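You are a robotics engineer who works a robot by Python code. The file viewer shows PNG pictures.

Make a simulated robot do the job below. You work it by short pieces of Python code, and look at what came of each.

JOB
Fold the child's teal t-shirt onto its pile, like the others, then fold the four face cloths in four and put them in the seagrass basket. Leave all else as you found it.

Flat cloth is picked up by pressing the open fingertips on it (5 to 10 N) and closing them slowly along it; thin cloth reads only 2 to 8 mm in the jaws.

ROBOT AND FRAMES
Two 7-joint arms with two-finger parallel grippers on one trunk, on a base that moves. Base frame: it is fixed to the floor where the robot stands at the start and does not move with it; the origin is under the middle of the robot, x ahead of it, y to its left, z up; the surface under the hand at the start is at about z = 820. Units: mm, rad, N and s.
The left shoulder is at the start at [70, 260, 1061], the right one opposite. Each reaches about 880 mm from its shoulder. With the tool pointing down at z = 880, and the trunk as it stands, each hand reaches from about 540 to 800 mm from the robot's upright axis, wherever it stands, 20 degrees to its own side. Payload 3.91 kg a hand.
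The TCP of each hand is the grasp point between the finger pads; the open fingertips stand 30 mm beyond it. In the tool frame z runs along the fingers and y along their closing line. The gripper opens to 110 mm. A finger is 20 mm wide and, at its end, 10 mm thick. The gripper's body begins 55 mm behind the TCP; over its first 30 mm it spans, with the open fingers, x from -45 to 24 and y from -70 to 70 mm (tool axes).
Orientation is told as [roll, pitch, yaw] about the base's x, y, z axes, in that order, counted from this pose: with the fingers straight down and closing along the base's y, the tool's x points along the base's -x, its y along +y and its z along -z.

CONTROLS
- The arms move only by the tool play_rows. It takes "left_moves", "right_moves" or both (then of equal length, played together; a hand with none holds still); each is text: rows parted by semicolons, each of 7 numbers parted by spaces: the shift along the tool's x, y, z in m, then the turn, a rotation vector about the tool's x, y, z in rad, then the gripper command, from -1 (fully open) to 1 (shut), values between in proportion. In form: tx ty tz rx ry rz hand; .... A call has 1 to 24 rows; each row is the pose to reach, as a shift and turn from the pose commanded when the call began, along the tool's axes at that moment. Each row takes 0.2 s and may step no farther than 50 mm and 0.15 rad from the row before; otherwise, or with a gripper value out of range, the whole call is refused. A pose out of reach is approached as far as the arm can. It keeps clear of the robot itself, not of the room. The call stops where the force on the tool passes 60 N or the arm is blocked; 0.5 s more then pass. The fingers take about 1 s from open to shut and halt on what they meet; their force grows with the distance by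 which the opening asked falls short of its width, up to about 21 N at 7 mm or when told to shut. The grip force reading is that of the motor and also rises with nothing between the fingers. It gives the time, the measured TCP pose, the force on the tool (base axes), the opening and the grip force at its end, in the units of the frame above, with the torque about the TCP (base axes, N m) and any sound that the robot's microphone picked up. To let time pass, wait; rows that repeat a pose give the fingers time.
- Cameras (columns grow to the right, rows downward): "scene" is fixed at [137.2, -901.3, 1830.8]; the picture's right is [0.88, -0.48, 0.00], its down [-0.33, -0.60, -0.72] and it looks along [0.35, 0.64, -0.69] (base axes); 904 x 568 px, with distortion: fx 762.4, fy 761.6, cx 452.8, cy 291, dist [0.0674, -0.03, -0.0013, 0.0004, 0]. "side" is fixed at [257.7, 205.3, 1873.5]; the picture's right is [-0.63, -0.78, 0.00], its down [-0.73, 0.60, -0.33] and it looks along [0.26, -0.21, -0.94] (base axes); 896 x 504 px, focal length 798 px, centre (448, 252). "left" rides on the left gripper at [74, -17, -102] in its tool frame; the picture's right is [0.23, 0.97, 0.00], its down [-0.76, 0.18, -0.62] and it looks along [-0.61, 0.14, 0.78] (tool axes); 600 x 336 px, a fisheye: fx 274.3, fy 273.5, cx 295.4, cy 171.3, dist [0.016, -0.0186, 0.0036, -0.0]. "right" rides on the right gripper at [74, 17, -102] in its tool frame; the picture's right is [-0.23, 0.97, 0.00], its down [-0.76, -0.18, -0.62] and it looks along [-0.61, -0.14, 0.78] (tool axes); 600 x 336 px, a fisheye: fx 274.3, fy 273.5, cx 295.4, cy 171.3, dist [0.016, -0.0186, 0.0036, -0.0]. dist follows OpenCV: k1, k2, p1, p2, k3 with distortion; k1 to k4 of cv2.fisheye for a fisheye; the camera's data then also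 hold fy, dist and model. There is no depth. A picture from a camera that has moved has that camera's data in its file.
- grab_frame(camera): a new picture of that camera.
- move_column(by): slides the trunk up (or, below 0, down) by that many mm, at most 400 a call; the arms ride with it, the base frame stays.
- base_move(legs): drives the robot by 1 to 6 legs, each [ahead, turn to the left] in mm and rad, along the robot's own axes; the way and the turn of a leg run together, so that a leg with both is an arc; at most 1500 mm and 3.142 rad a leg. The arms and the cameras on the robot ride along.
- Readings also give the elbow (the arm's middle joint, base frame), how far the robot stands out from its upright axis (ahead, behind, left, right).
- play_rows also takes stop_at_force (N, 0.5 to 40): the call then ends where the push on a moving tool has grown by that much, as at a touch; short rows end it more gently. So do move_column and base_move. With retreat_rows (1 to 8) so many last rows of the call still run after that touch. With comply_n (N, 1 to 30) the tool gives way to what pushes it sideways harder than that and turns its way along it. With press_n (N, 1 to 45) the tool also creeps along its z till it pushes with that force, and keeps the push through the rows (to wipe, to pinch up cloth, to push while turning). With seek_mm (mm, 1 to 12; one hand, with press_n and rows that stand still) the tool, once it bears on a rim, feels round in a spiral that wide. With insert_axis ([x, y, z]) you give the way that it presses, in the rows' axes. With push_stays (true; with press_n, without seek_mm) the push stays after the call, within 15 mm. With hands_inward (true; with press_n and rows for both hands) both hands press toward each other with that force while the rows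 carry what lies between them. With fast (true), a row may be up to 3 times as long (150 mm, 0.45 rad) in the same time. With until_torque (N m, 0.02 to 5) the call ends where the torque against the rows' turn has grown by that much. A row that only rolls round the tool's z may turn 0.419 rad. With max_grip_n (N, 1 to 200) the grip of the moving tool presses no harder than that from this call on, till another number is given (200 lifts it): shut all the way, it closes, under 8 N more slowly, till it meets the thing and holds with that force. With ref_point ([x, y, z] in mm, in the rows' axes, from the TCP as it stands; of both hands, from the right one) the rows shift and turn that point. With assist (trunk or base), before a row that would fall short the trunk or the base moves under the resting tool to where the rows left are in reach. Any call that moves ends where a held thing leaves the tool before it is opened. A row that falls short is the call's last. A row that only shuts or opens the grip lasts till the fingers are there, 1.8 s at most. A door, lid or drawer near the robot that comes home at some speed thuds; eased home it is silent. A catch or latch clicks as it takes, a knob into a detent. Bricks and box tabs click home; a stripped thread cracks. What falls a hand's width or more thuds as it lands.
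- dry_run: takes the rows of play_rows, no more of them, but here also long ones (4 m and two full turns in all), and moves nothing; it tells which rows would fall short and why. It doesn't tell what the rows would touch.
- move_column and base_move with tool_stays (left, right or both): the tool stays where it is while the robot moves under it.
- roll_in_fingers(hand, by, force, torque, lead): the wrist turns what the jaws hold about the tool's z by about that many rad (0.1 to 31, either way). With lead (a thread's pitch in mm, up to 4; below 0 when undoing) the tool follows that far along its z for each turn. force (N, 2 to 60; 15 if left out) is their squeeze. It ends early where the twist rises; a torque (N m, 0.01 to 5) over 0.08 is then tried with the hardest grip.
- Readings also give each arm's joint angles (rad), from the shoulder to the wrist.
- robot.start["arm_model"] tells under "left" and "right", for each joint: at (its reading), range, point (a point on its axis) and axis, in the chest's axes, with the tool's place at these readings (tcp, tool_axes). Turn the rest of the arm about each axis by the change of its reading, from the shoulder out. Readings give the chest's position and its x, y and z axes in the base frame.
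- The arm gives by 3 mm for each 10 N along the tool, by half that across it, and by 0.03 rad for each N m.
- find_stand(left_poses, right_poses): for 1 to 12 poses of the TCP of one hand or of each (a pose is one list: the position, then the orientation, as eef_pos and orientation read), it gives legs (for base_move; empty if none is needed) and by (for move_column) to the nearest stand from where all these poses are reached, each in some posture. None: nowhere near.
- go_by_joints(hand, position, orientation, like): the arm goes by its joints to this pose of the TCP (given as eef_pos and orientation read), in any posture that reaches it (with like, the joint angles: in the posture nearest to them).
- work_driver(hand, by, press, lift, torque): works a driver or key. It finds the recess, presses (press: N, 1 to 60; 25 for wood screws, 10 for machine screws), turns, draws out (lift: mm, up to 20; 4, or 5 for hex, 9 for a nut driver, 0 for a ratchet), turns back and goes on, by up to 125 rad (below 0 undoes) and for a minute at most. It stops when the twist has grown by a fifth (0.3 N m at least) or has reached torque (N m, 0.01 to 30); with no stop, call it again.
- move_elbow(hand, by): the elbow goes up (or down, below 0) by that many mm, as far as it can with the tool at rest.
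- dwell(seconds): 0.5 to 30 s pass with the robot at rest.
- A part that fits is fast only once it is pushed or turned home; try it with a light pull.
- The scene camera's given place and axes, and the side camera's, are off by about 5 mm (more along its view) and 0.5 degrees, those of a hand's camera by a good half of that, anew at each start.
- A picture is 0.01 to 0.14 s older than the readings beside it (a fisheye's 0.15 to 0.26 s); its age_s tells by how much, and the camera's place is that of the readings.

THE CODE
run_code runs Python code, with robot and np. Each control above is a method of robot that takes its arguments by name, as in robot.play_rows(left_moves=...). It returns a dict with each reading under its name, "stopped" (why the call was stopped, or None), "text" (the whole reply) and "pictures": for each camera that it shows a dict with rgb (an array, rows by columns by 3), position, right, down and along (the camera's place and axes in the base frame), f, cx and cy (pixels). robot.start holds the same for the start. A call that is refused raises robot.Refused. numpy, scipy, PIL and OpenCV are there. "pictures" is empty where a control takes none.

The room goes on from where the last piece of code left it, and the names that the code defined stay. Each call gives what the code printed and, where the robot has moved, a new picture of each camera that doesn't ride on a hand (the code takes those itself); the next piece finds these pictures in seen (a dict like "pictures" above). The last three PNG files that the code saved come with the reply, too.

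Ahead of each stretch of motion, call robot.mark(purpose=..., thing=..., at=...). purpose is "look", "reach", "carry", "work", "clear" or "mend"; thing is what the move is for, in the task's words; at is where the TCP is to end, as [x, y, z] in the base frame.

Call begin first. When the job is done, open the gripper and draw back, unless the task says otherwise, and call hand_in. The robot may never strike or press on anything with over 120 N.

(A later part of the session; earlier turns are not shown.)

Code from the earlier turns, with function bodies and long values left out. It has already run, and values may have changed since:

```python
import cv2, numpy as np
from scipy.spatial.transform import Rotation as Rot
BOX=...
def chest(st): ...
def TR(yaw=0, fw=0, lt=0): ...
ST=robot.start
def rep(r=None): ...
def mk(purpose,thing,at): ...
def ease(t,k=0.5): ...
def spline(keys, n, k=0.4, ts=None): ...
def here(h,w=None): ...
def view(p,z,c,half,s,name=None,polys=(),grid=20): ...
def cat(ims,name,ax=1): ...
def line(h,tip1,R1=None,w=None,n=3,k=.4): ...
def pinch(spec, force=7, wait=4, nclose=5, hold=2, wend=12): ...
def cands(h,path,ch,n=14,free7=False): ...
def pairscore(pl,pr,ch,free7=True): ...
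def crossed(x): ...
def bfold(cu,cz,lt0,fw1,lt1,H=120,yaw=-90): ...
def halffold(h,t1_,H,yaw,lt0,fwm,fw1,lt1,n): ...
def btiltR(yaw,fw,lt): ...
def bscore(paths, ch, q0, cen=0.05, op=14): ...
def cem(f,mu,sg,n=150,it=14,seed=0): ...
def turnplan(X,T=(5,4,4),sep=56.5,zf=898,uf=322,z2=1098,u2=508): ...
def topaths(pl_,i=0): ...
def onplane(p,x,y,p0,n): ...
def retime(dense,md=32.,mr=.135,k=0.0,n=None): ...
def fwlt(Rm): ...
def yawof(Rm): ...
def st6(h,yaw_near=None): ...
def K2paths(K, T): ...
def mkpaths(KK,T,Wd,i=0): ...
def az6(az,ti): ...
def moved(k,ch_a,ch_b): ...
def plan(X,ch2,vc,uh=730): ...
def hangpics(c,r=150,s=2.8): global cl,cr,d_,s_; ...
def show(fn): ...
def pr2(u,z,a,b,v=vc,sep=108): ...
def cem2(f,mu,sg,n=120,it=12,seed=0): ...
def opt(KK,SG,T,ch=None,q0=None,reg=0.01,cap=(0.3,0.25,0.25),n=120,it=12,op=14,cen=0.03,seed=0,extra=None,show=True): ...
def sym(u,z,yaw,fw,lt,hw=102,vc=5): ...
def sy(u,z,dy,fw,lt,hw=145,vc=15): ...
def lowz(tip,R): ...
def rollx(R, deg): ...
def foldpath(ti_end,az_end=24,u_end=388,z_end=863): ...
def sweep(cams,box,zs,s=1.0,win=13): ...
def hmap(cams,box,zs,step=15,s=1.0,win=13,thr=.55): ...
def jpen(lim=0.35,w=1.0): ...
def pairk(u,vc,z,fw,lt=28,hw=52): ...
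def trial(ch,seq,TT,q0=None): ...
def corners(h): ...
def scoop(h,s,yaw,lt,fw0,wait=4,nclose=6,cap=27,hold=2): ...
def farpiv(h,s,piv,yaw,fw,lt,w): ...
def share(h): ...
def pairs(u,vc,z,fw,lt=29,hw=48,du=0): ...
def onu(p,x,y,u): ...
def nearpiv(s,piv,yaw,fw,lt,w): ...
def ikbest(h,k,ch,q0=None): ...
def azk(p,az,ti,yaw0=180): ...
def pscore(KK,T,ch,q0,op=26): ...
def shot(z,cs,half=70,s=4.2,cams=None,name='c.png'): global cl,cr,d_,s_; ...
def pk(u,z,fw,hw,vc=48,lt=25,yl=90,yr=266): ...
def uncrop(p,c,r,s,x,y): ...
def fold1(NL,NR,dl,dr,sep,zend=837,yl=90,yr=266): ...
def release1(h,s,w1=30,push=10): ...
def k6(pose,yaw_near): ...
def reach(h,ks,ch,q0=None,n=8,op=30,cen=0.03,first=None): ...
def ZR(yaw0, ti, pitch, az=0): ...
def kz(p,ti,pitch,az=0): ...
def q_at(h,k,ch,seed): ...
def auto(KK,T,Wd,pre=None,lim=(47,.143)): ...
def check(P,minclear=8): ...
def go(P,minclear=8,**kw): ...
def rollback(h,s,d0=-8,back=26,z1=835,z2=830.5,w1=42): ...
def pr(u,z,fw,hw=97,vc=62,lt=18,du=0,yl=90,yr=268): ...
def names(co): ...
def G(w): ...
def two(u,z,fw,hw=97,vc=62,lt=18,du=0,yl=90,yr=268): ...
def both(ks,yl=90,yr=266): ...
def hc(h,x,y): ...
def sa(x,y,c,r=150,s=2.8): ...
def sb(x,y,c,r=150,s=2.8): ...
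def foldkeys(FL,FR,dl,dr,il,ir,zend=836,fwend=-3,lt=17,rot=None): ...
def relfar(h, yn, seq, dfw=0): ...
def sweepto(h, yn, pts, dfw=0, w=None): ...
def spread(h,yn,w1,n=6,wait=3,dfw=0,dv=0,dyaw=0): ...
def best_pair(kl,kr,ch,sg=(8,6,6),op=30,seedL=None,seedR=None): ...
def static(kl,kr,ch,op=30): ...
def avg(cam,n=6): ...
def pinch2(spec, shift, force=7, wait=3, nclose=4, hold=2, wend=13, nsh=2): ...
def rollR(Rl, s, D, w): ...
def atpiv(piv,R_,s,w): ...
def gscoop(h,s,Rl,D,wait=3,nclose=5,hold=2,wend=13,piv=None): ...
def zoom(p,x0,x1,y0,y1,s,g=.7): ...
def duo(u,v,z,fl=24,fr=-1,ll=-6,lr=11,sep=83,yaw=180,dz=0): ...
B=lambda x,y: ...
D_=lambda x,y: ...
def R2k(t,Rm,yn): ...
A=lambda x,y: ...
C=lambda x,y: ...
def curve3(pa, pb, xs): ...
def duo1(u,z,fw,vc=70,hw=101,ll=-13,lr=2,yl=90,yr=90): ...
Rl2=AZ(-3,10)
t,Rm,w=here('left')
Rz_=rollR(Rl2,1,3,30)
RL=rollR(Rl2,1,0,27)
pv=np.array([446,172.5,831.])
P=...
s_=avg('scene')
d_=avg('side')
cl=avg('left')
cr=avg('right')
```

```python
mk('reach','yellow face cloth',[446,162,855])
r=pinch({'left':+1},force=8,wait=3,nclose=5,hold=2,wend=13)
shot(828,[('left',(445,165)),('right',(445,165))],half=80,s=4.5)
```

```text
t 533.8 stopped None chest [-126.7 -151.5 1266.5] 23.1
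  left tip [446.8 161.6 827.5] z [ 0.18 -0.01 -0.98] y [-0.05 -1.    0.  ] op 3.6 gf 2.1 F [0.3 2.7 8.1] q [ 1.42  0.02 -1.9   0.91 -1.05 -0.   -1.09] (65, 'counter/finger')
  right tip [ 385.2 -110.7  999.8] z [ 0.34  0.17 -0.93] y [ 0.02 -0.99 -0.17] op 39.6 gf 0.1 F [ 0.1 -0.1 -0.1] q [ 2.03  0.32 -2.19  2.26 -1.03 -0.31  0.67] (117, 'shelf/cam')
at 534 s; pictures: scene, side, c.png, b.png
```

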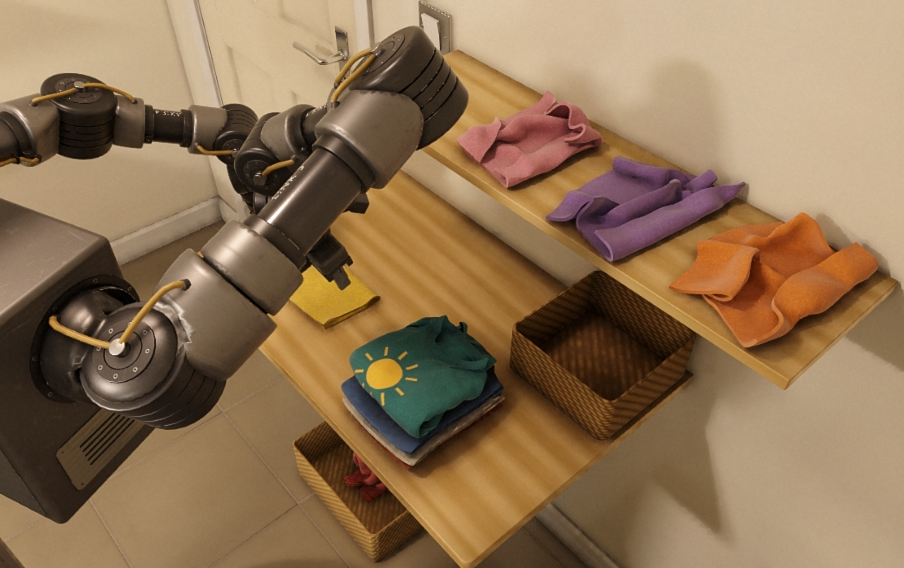

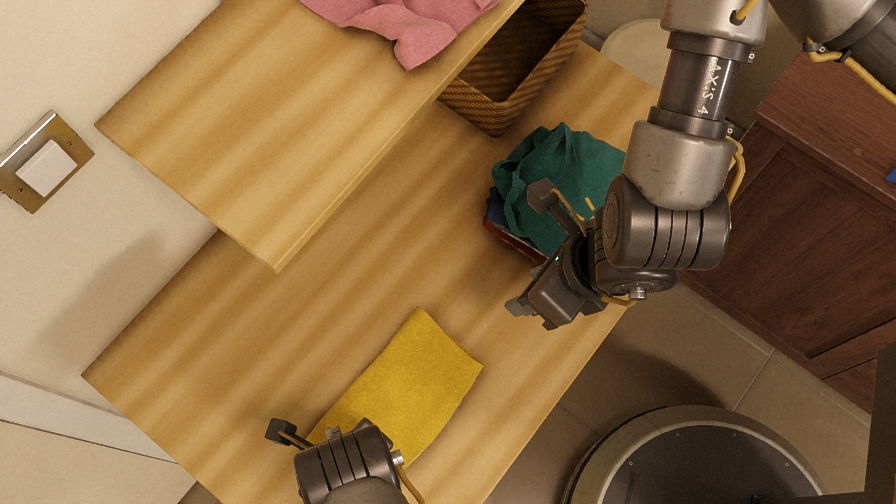

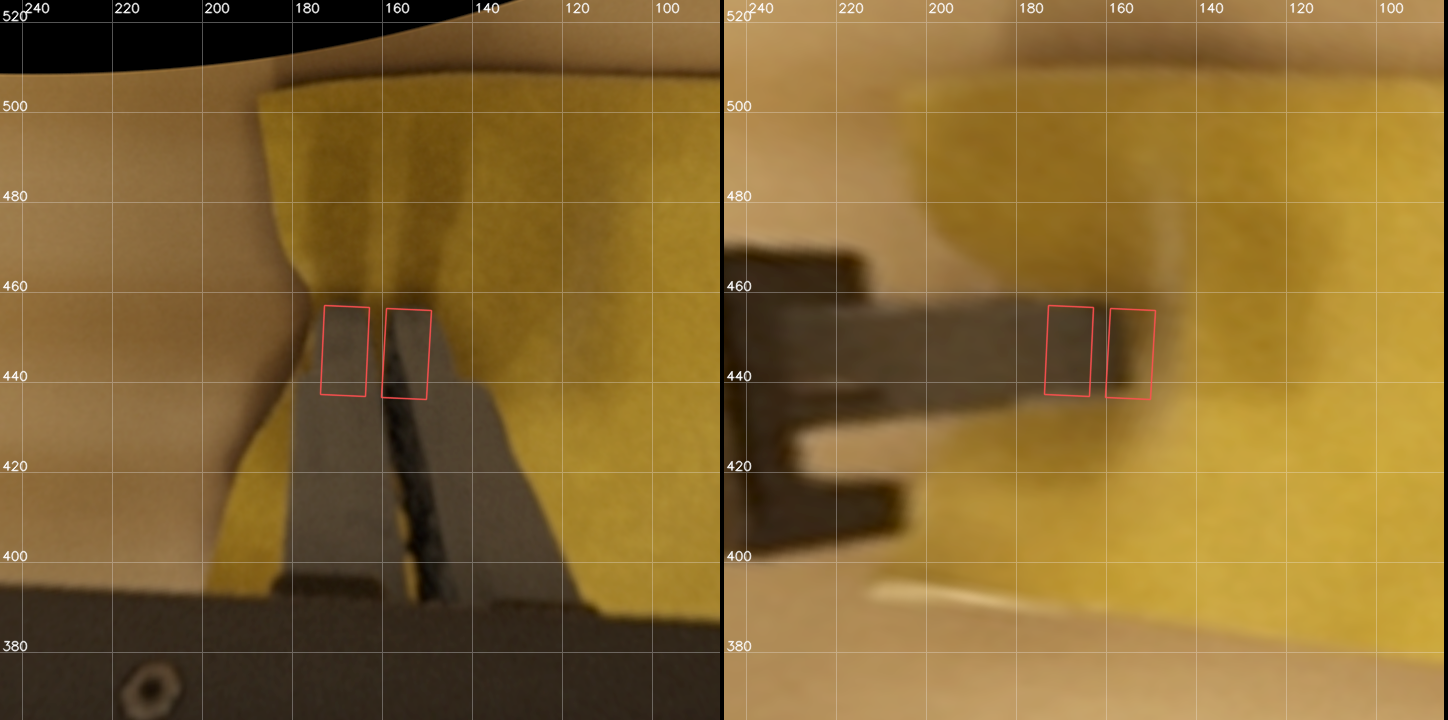

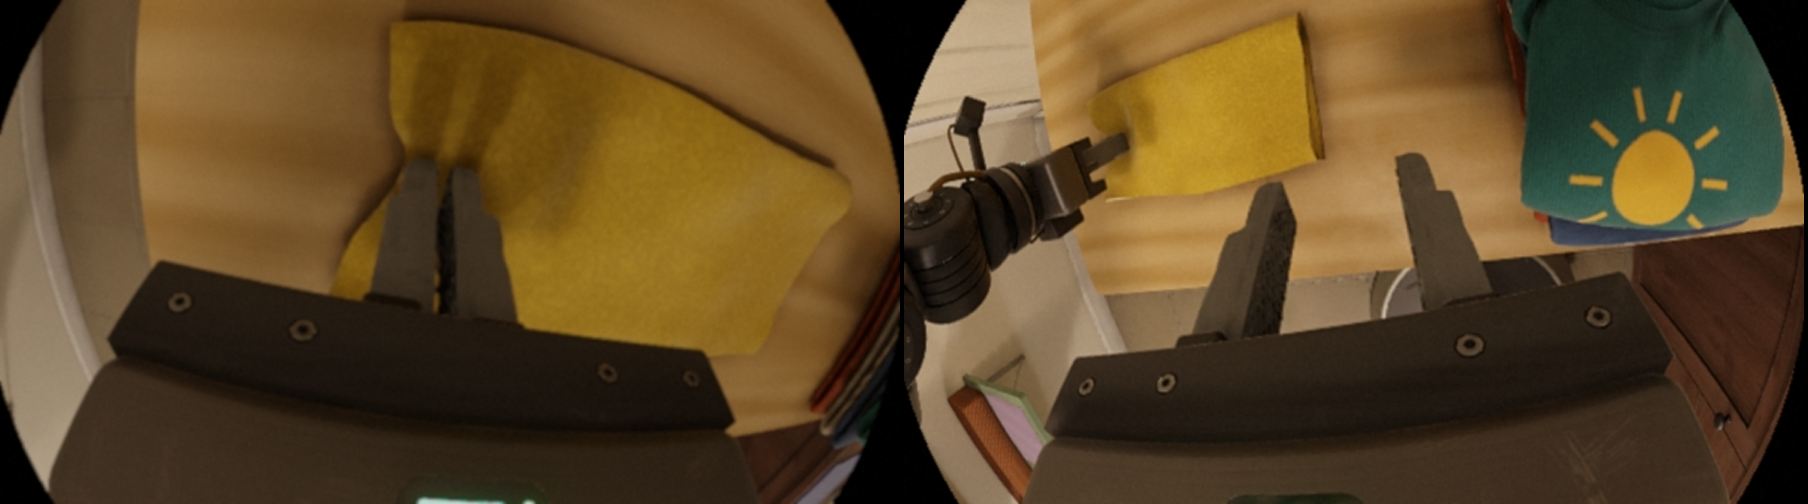

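```python
mk('work','yellow face cloth',[446,-20,878])
k0=st6('left',180); print(k0)
P=auto({'left':[k0,[446,156,850,177,10,-2],[446,146,868,177,10,-4]]},[2,2],[0,0,0])
r=go(P)
s_=avg('scene',2); d_=avg('side',2); cl=avg('left',3); cr=avg('right',4)
cat([zoom(cl,150,450,0,260,3),zoom(cr,80,300,0,170,4)],'b.png')
```

```text
[446.76 161.6  827.48 177.18  10.3   -0.63]
  left 4 rows (np.float64(12.0), np.float64(0.019)) margin 0.37 clear 0 (76, 'counter/finger') err 0.0 jump 0.03 endq [ 1.48  0.05 -1.85  1.   -1.1   0.04 -1.04]
  mutual (162, 'w5/body')
t 534.8 stopped stopped in row 3 (left hand): the held thing left the tool; the commanded pose is now the measured one chest [-125.6 -151.5 1266.4] 23.1
  left tip [445.5 150.8 854.7] z [ 0.16 -0.05 -0.98] y [-0.06 -1.    0.04] op 0.0 gf 17.0 F [0.4 0.4 0. ] q [ 1.46  0.04 -1.86  0.97 -1.1   0.03 -1.06] (92, 'counter/finger')
  right tip [ 386.1 -110.9  999.5] z [ 0.34  0.17 -0.93] y [ 0.02 -0.99 -0.17] op 39.6 gf 0.0 F [ 0.1 -0.2  0. ] q [ 2.03  0.32 -2.19  2.26 -1.03 -0.31  0.67] (116, 'shelf/cam')
at 535 s; pictures: scene, side, b.png
```

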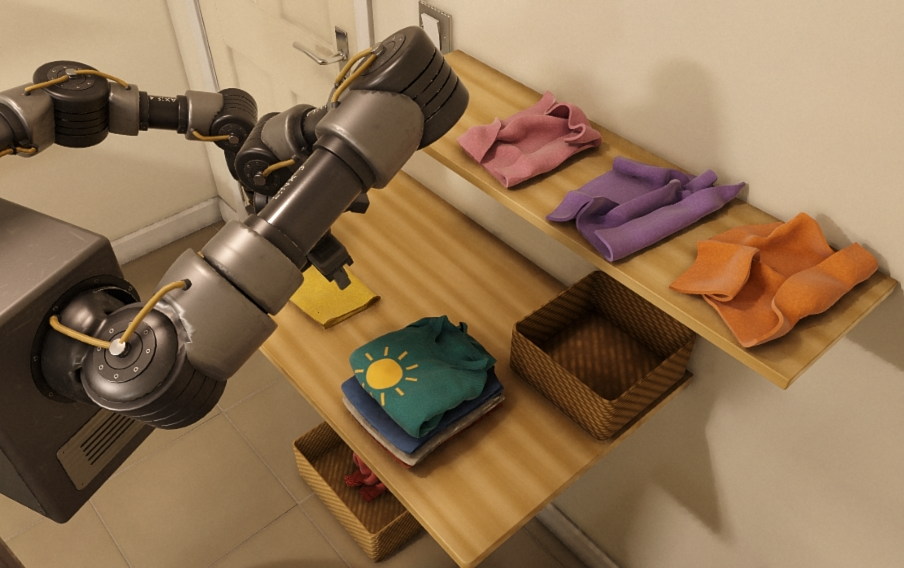

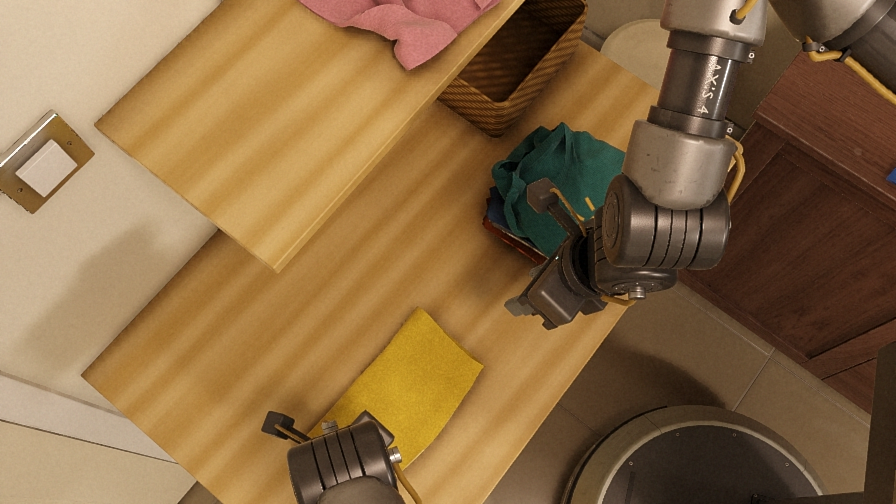

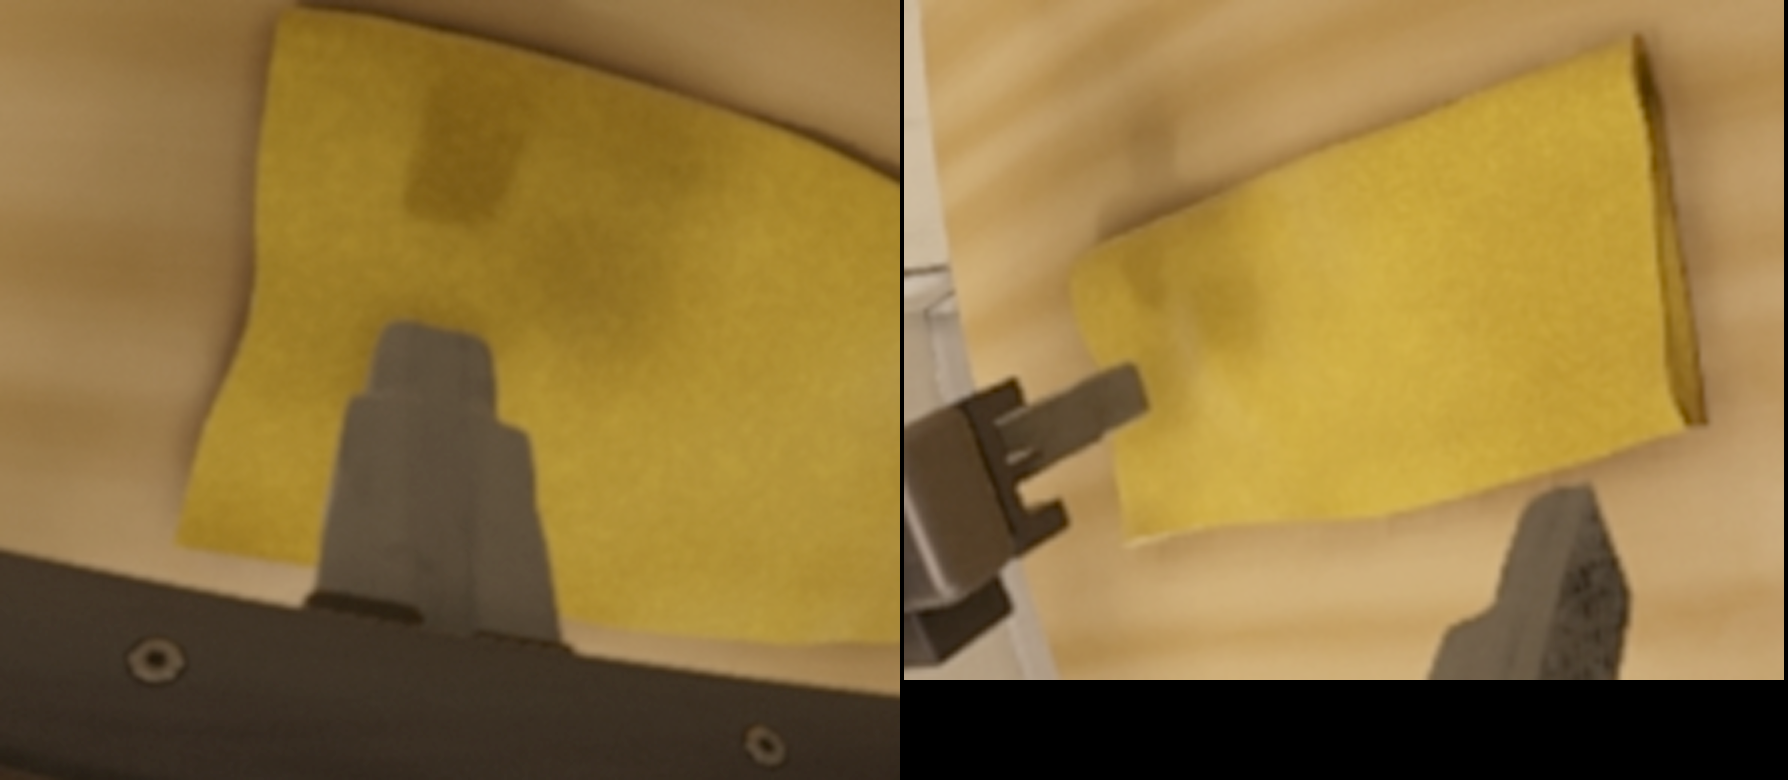

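```python
s_=avg('scene',4); d_=avg('side',4); cl=avg('left',6); cr=avg('right',8)
def ce(im,lo=1,hi=99):
    g=im.astype(float); m=g.mean(2); a,b=np.percentile(m,[lo,hi]); return np.clip((g-a)/(b-a)*200+30,0,255).astype(np.uint8)
cat([view(cl,832,(445,150),90,4.5),view(cr,832,(445,150),90,4.5)],'a.png')
z1=cv2.resize(cr['rgb'][40:150,110:220],None,fx=8,fy=8,interpolation=cv2.INTER_CUBIC); 
z2=cv2.resize(cl['rgb'][0:220,190:410],None,fx=4,fy=4,interpolation=cv2.INTER_CUBIC)
g=lambda z:np.repeat(np.clip((z[...,1].astype(float)-120)*3.5,0,255).astype(np.uint8)[...,None],3,2)
cat([g(z2),g(z1)],'b.png')
```

```text
at 535 s; pictures: a.png, b.png
```

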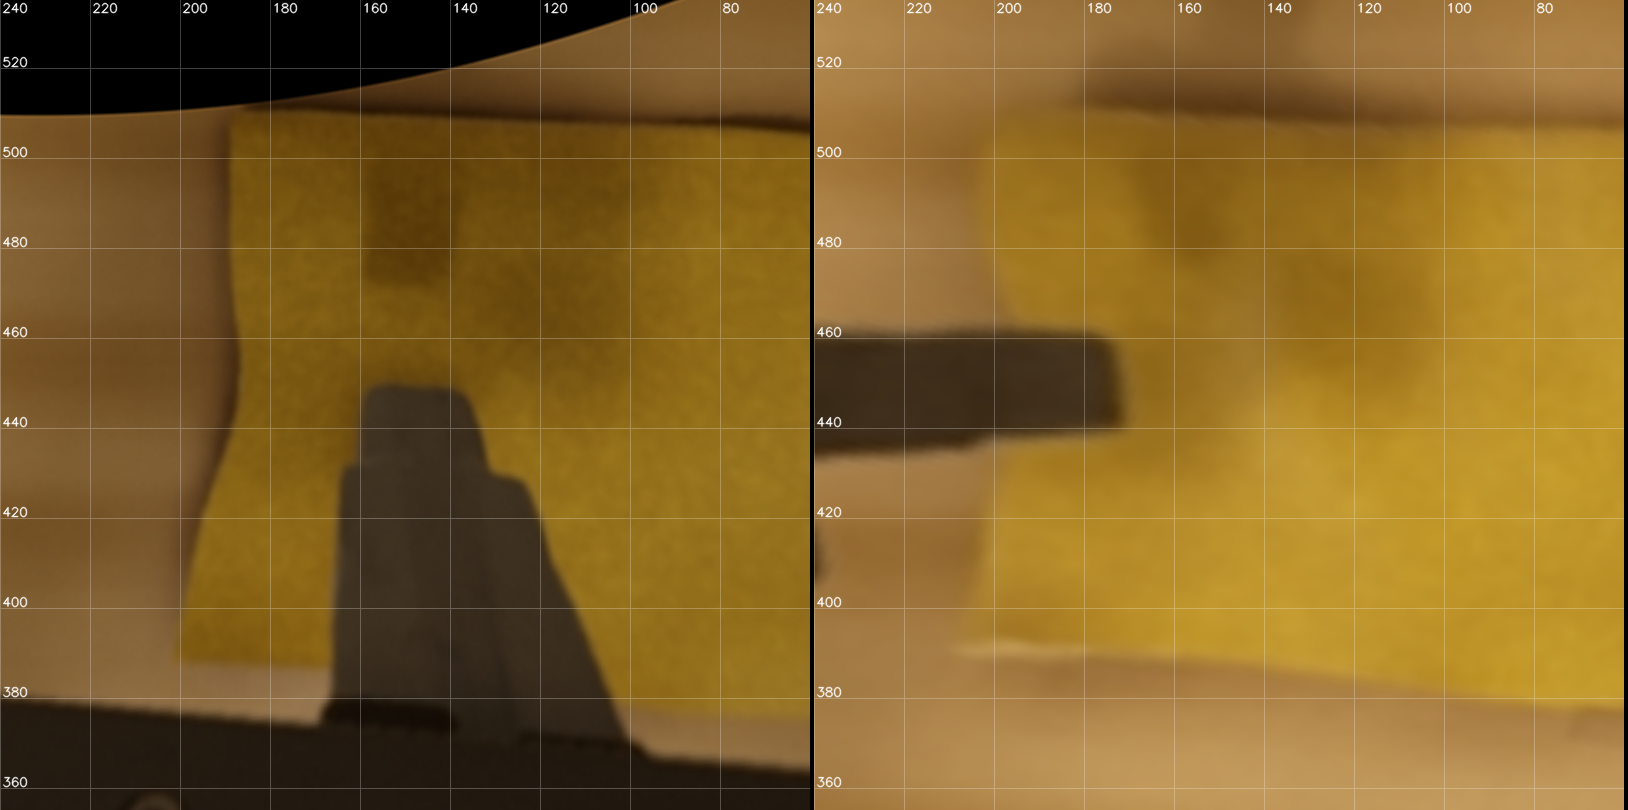

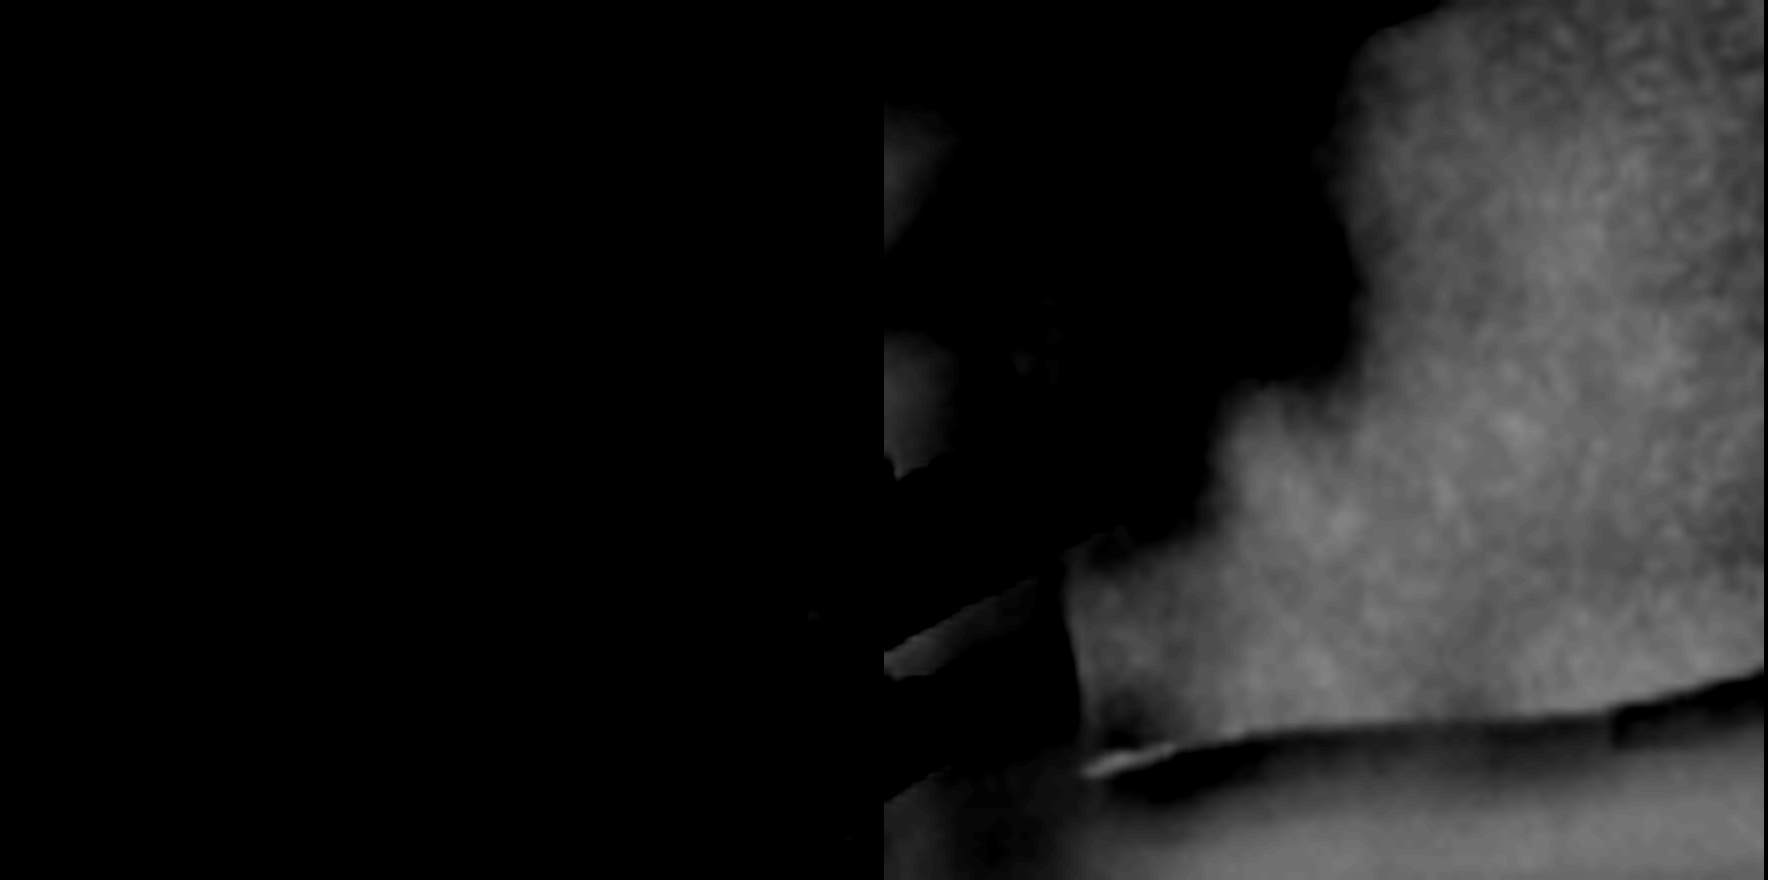

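```python
ch0=chest(ST)
def chm(d,a,dz=0,base=None):
    c=(chest(ST) if base is None else base).copy(); a=np.radians(a); c[3]+=a; c[0]+=d*np.cos(c[3]); c[1]+=d*np.sin(c[3]); c[2]+=dz; return c
for (d,a,dz) in [(0,0,0),(0,0,-60),(60,8,0),(100,10,0),(100,10,-60)]:
  for u in (440,400):
    for fw,lt in [(10,-35),(20,-35),(25,-30)]:
        print(d,a,dz,u,fw,lt,reach('left',[[u,300,828,180,fw,0],[u,300,828,180,fw,lt]],chm(d,a,dz)))
```

```text
0 0 0 440 10 -35 ([(0.38, 0, (65, 'counter/finger')), (0.07, 12, (74, 'counter/finger'))], array([ 1.31,  0.18, -2.5 ,  0.33, -0.  ,  1.23, -0.67]))
0 0 0 440 20 -35 ([(0.41, 0, (63, 'counter/finger')), (0.28, 0, (70, 'counter/finger'))], array([ 1.29,  0.19, -2.09,  0.31, -0.65,  1.01, -1.36]))
0 0 0 440 25 -30 ([(0.42, 0, (62, 'counter/finger')), (0.68, 0, (68, 'counter/finger'))], array([ 1.31,  0.39, -1.84,  0.75, -0.68,  0.56, -1.4 ]))
0 0 0 400 10 -35 ([(0.38, 0, (65, 'counter/finger')), (0.31, 0, (71, 'counter/finger'))], array([ 1.32,  0.19, -2.18,  0.35, -0.79,  1.1 , -1.41]))
0 0 0 400 20 -35 ([(0.41, 0, (63, 'counter/finger')), (0.63, 0, (70, 'counter/finger'))], array([ 1.31,  0.43, -1.85,  0.77, -0.76,  0.68, -1.43]))
0 0 0 400 25 -30 ([(0.42, 0, (62, 'counter/finger')), (0.69, 0, (68, 'counter/finger'))], array([ 1.31,  0.55, -1.8 ,  1.03, -0.66,  0.42, -1.36]))
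0 0 -60 440 10 -35 ([(0.37, 0, (65, 'counter/finger')), (0.19, 0, (71, 'counter/finger'))], array([ 1.4 ,  0.13, -2.38,  0.27, -0.54,  1.29, -1.1 ]))
0 0 -60 440 20 -35 ([(0.39, 0, (63, 'counter/finger')), (0.53, 0, (70, 'counter/finger'))], array([ 1.42,  0.32, -1.91,  0.59, -0.86,  0.82, -1.44]))
0 0 -60 440 25 -30 ([(0.4, 0, (62, 'counter/finger')), (0.61, 0, (68, 'counter/finger'))], array([ 1.41,  0.47, -1.78,  0.92, -0.77,  0.5 , -1.36]))
0 0 -60 400 10 -35 ([(0.36, 0, (65, 'counter/finger')), (0.38, 0, (71, 'counter/finger'))], array([ 1.45,  0.3 , -2.01,  0.58, -0.99,  0.93, -1.48]))
0 0 -60 400 20 -35 ([(0.39, 0, (63, 'counter/finger')), (0.52, 0, (70, 'counter/finger'))], array([ 1.41,  0.51, -1.79,  0.95, -0.85,  0.62, -1.38]))
0 0 -60 400 25 -30 ([(0.4, 0, (62, 'counter/finger')), (0.6, 0, (68, 'counter/finger'))], array([ 1.4 ,  0.61, -1.76,  1.17, -0.75,  0.39, -1.31]))
60 8 0 440 10 -35 ([(0.38, 0, (65, 'counter/finger')), (0.23, 0, (71, 'counter/finger'))], array([ 1.3 , -0.02, -2.33,  0.26, -0.6 ,  1.18, -1.19]))
60 8 0 440 20 -35 ([(0.41, 0, (63, 'counter/finger')), (0.6, 0, (70, 'counter/finger'))], array([ 1.32,  0.2 , -1.88,  0.65, -0.78,  0.71, -1.44]))
60 8 0 440 25 -30 ([(0.42, 0, (62, 'counter/finger')), (0.69, 0, (68, 'counter/finger'))], array([ 1.31,  0.33, -1.81,  0.95, -0.69,  0.42, -1.37]))
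60 8 0 400 10 -35 ([(0.38, 0, (65, 'counter/finger')), (0.44, 0, (71, 'counter/finger'))], array([ 1.35,  0.19, -1.95,  0.65, -0.93,  0.78, -1.47]))
60 8 0 400 20 -35 ([(0.41, 0, (63, 'counter/finger')), (0.6, 0, (70, 'counter/finger'))], array([ 1.31,  0.37, -1.81,  0.97, -0.77,  0.53, -1.38]))
60 8 0 400 25 -30 ([(0.42, 0, (62, 'counter/finger')), (0.69, 0, (68, 'counter/finger'))], array([ 1.3 ,  0.46, -1.79,  1.18, -0.67,  0.31, -1.33]))
100 10 0 440 10 -35 ([(0.38, 0, (65, 'counter/finger')), (0.43, 0, (71, 'counter/finger'))], array([ 1.34,  0.09, -1.96,  0.58, -0.93,  0.8 , -1.45]))
100 10 0 440 20 -35 ([(0.41, 0, (63, 'counter/finger')), (0.58, 0, (70, 'counter/finger'))], array([ 1.31,  0.29, -1.8 ,  0.94, -0.77,  0.52, -1.37]))
100 10 0 440 25 -30 ([(0.42, 0, (62, 'counter/finger')), (0.67, 0, (68, 'counter/finger'))], array([ 1.3 ,  0.37, -1.79,  1.15, -0.68,  0.29, -1.31]))
100 10 0 400 10 -35 ([(0.38, 0, (65, 'counter/finger')), (0.42, 0, (71, 'counter/finger'))], array([ 1.34,  0.29, -1.84,  0.95, -0.92,  0.58, -1.38]))
100 10 0 400 20 -35 ([(0.4, 0, (63, 'counter/finger')), (0.57, 0, (70, 'counter/finger'))], array([ 1.3 ,  0.42, -1.78,  1.18, -0.75,  0.41, -1.32]))
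100 10 0 400 25 -30 ([(0.42, 0, (62, 'counter/finger')), (0.66, 0, (68, 'counter/finger'))], array([ 1.29,  0.48, -1.79,  1.34, -0.66,  0.21, -1.28]))
100 10 -60 440 10 -35 ([(0.34, 0, (65, 'counter/finger')), (0.35, 0, (71, 'counter/finger'))], array([ 1.44,  0.18, -1.86,  0.81, -1.  ,  0.7 , -1.38]))
100 10 -60 440 20 -35 ([(0.39, 0, (63, 'counter/finger')), (0.48, 0, (70, 'counter/finger'))], array([ 1.39,  0.35, -1.75,  1.09, -0.85,  0.48, -1.3 ]))
100 10 -60 440 25 -30 ([(0.4, 0, (62, 'counter/finger')), (0.55, 0, (68, 'counter/finger'))], array([ 1.39,  0.42, -1.73,  1.28, -0.77,  0.27, -1.24]))
100 10 -60 400 10 -35 ([(0.32, 0, (65, 'counter/finger')), (0.34, 0, (71, 'counter/finger'))], array([ 1.43,  0.35, -1.79,  1.1 , -0.97,  0.56, -1.29]))
100 10 -60 400 20 -35 ([(0.38, 0, (63, 'counter/finger')), (0.46, 0, (70, 'counter/finger'))], array([ 1.38,  0.47, -1.73,  1.31, -0.82,  0.39, -1.24]))
100 10 -60 400 25 -30 ([(0.4, 0, (62, 'counter/finger')), (0.53, 0, (68, 'counter/finger'))], array([ 1.38,  0.53, -1.73,  1.46, -0.75,  0.2 , -1.2 ]))
at 535 s; pictures: none, as the robot has not moved
```

```python
cat([view(cl,821,(420,280),70,4),view(cr,821,(420,280),70,4),view(d_,821,(600,280),70,4)],'a.png')
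cat([view(cr,821,(290,60),70,4),view(d_,821,(290,60),70,4),view(s_,821,(290,-150),70,4)],'b.png')
def RU(fw,ph,az=0,yaw=180):
    # pitch fw in the plane of the jaws, then roll ph about the level line in that plane
    return Rot.from_euler('z',az+yaw-180,degrees=True).as_matrix()@Rot.from_euler('x',ph,degrees=True).as_matrix()@TR(180,fw,0)
print(RU(15,-35).round(2), R2k(np.zeros(3),RU(15,-35),180))
```

```text
[[ 0.97 -0.    0.26]
 [ 0.15 -0.82 -0.55]
 [ 0.21  0.57 -0.79]] [  0.     0.     0.   184.75  18.11 -35.  ]
at 535 s; pictures: a.png, b.png
```

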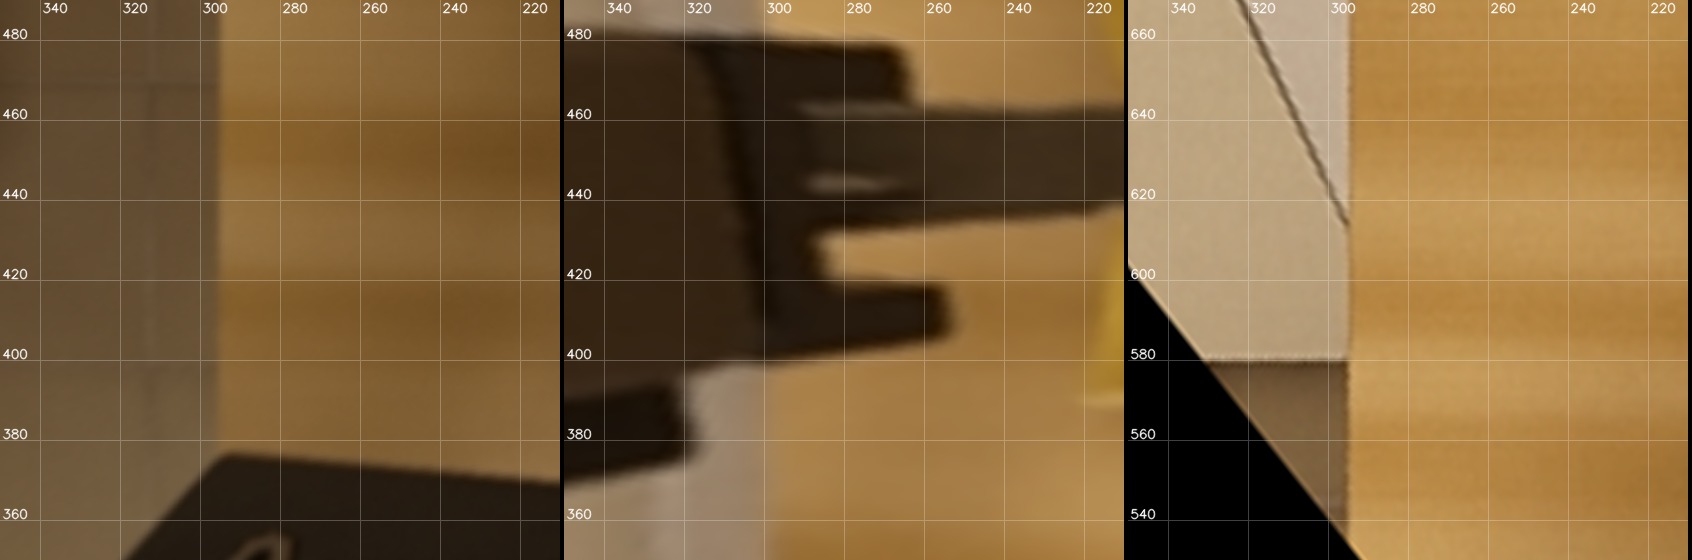

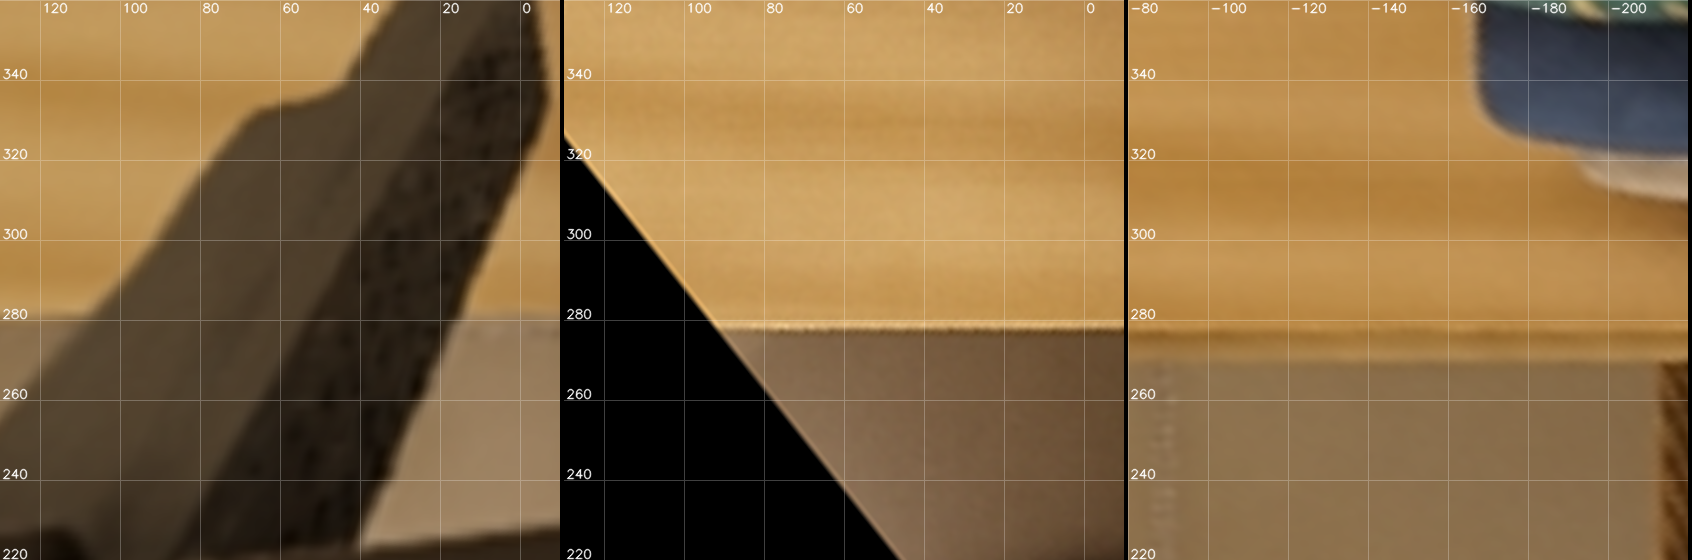

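```python
mk('mend','yellow face cloth',[440,325,838])
FW2=15
R_=RU(FW2,0); piv=np.array([445,160,838.]); 
P={'left':line('left',atpiv(piv,R_,+1,42),R_,42,n=4)}
go(P,quiet=True)
def slidekeys(piv0,piv1,R_of,ph1,w,s,n=8,nroll=5,over=2,wait=2):
    # drag with the finger on side s from piv0 to piv1, then roll by ph1 about it; the roll overlaps the last rows of the drag
    out=[(atpiv(piv0,R_of(0),s,w),R_of(0),w)]*wait
    N=n+nroll-over
    for i in range(1,N+1):
        a=float(np.clip(ease(min(1,i/n),.5),0,1)); b=float(np.clip((i-(n-over))/nroll,0,1))
        R1=R_of(ph1*b); out.append((atpiv(piv0+(piv1-piv0)*a,R1,s,w),R1,w))
    return out
t,Rm,w=here('left'); piv0=t+Rm[:,1]*w/2; print(piv0)
piv1=np.array([piv0[0],291,piv0[2]])
p=slidekeys(piv0,piv1,lambda ph:RU(FW2,ph),-35,42,+1)
for t,Rm,w in p: print((t+Rm[:,1]*w/2).round(0),(t-Rm[:,1]*w/2).round(0),(t-Rm[:,1]*(w/2+10)).round(0))
print(check({'left':p}))
shot(830,[('left',(445,165)),('right',(445,165))],half=80,s=4.5)
```

```text
left 4 rows (np.float64(9.7), np.float64(0.034)) margin 0.39 clear 3 (74, 'counter/finger') err 0.0 jump 0.04 endq [ 1.43  0.13 -1.87  1.09 -1.   -0.12 -1.  ]
  mutual (168, 'w5/body')
[444.59 160.21 838.51]
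[445. 160. 839.] [445. 202. 839.] [445. 212. 839.]
[445. 160. 839.] [445. 202. 839.] [445. 212. 839.]
[445. 171. 839.] [445. 213. 839.] [445. 223. 839.]
[445. 187. 839.] [445. 229. 839.] [445. 239. 839.]
[445. 205. 839.] [445. 247. 839.] [445. 257. 839.]
[445. 226. 839.] [445. 268. 839.] [445. 278. 839.]
[445. 246. 839.] [445. 288. 839.] [445. 298. 839.]
[445. 264. 839.] [445. 306. 839.] [445. 316. 839.]
[445. 280. 839.] [445. 322. 833.] [445. 332. 832.]
[445. 291. 839.] [445. 332. 828.] [445. 341. 826.]
[445. 291. 839.] [445. 330. 823.] [445. 340. 820.]
[445. 291. 839.] [445. 328. 819.] [445. 337. 814.]
[445. 291. 839.] [445. 325. 814.] [445. 334. 809.]
  left 13 rows (np.float64(20.2), np.float64(0.122)) margin 0.17 clear 12 (73, 'counter/finger') err 0.0 jump 0.44 endq [ 1.26  0.15 -2.32  0.21 -0.27  1.18 -0.92]
  mutual (184, 'w5/body')
True
at 536 s; pictures: scene, side, c.png, b.png
```

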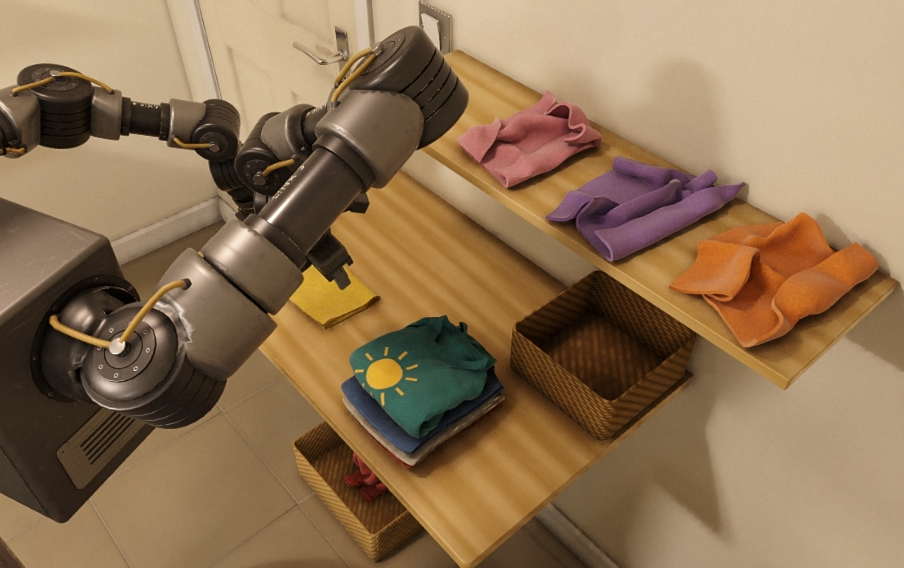

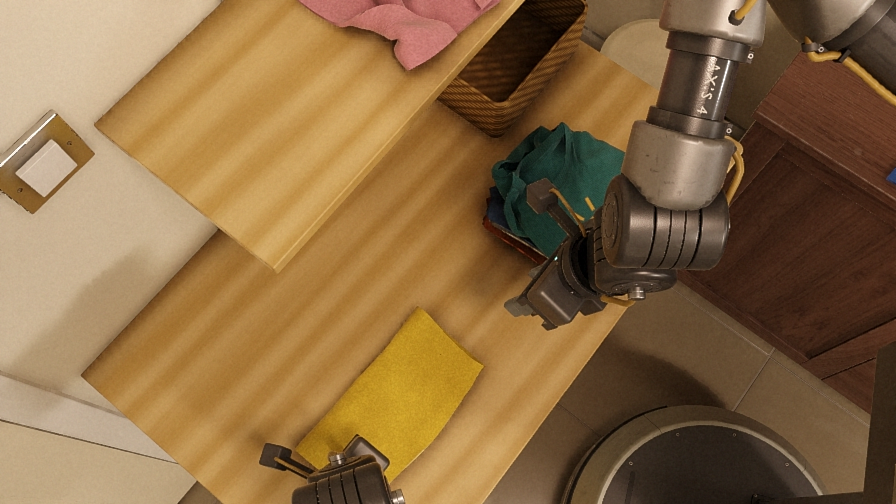

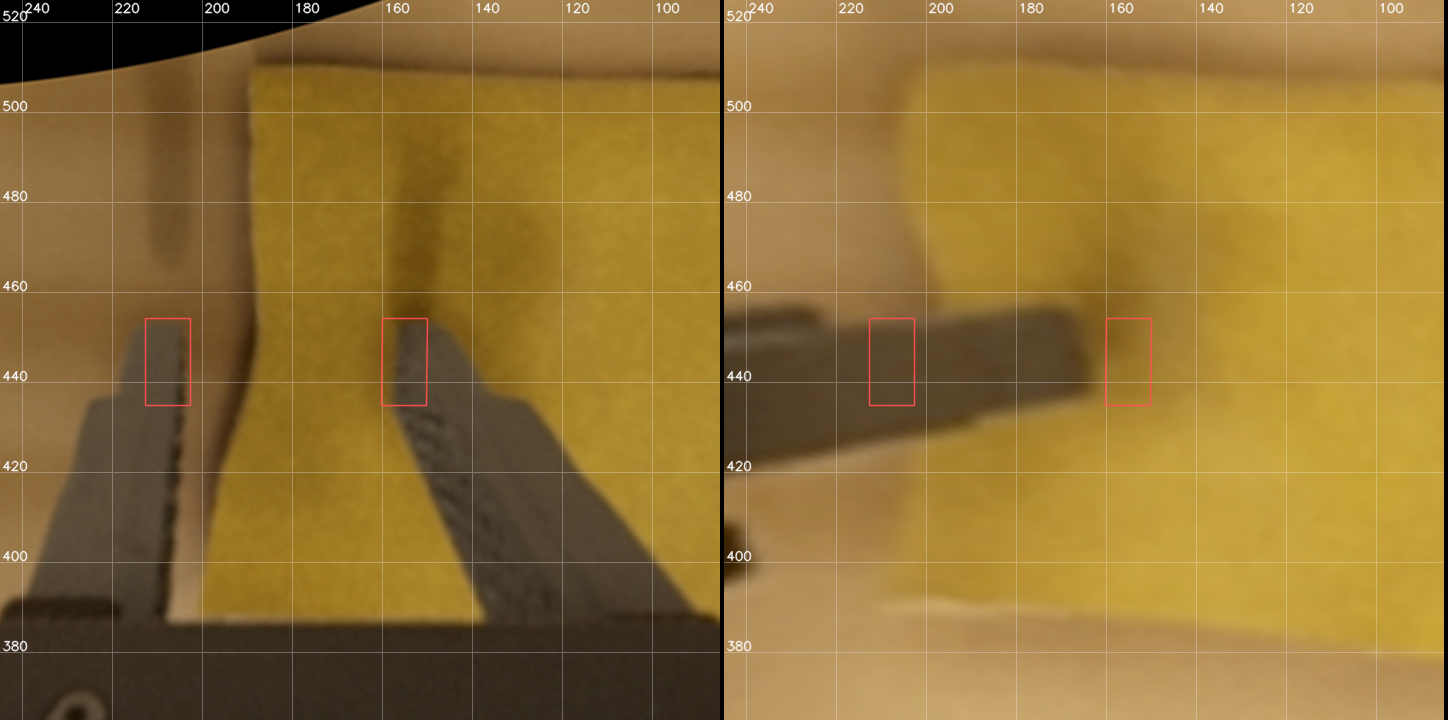

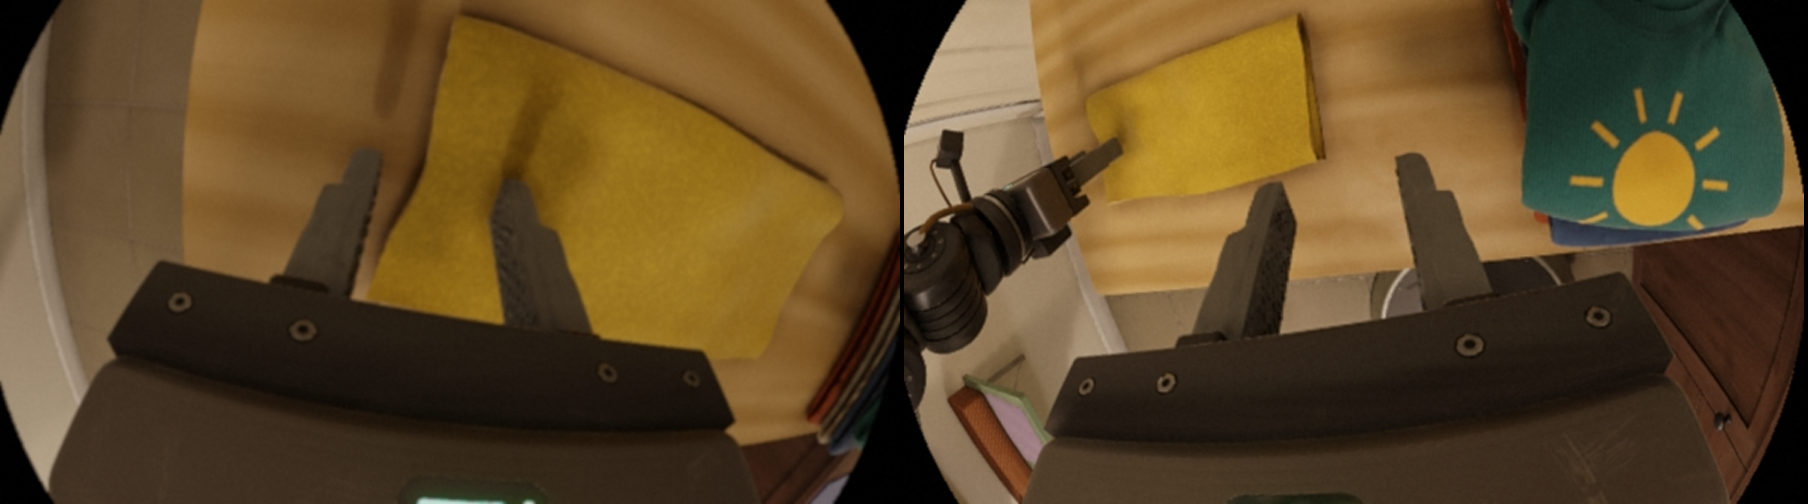

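```python
FW2=20
t,Rm,w=here('left'); pv=t+Rm[:,1]*w/2
piv0=np.array([446,161,830.5]); piv1=np.array([443,292,830.])
p=slidekeys(piv0,piv1,lambda ph:RU(FW2,ph),-32,42,+1,wait=1)
p=spline([here('left'),p[0]],2)+p
r=go({'left':p},press_n=4)
t,Rm,w=here('left'); print('piv',(t+Rm[:,1]*w/2).round(1))
shot(828,[('left',(445,290)),('right',(445,290))],half=80,s=4.5)
```

```text
left 14 rows (np.float64(20.2), np.float64(0.112)) margin 0.38 clear 13 (64, 'counter/finger') err 0.0 jump 0.25 endq [ 1.29  0.25 -1.94  0.42 -0.7   0.82 -1.36]
  mutual (188, 'w5/body')
t 539.5 stopped None chest [-125.9 -151.3 1266.5] 23.1
  left tip [443.1 310.1 817. ] z [ 0.34 -0.5  -0.79] y [ 0.   -0.85  0.53] op 42.9 gf 0.6 F [1.7 1.4 3.5] q [ 1.28  0.24 -1.96  0.39 -0.69  0.84 -1.35] (64, 'counter/finger')
  right tip [ 385.7 -110.7  999.6] z [ 0.34  0.17 -0.93] y [ 0.02 -0.99 -0.17] op 39.6 gf 0.0 F [ 0.1 -0.2 -0.3] q [ 2.03  0.32 -2.19  2.26 -1.03 -0.31  0.67] (117, 'shelf/cam')
piv [443.2 292.  828.4]
at 540 s; pictures: scene, side, c.png, b.png
```

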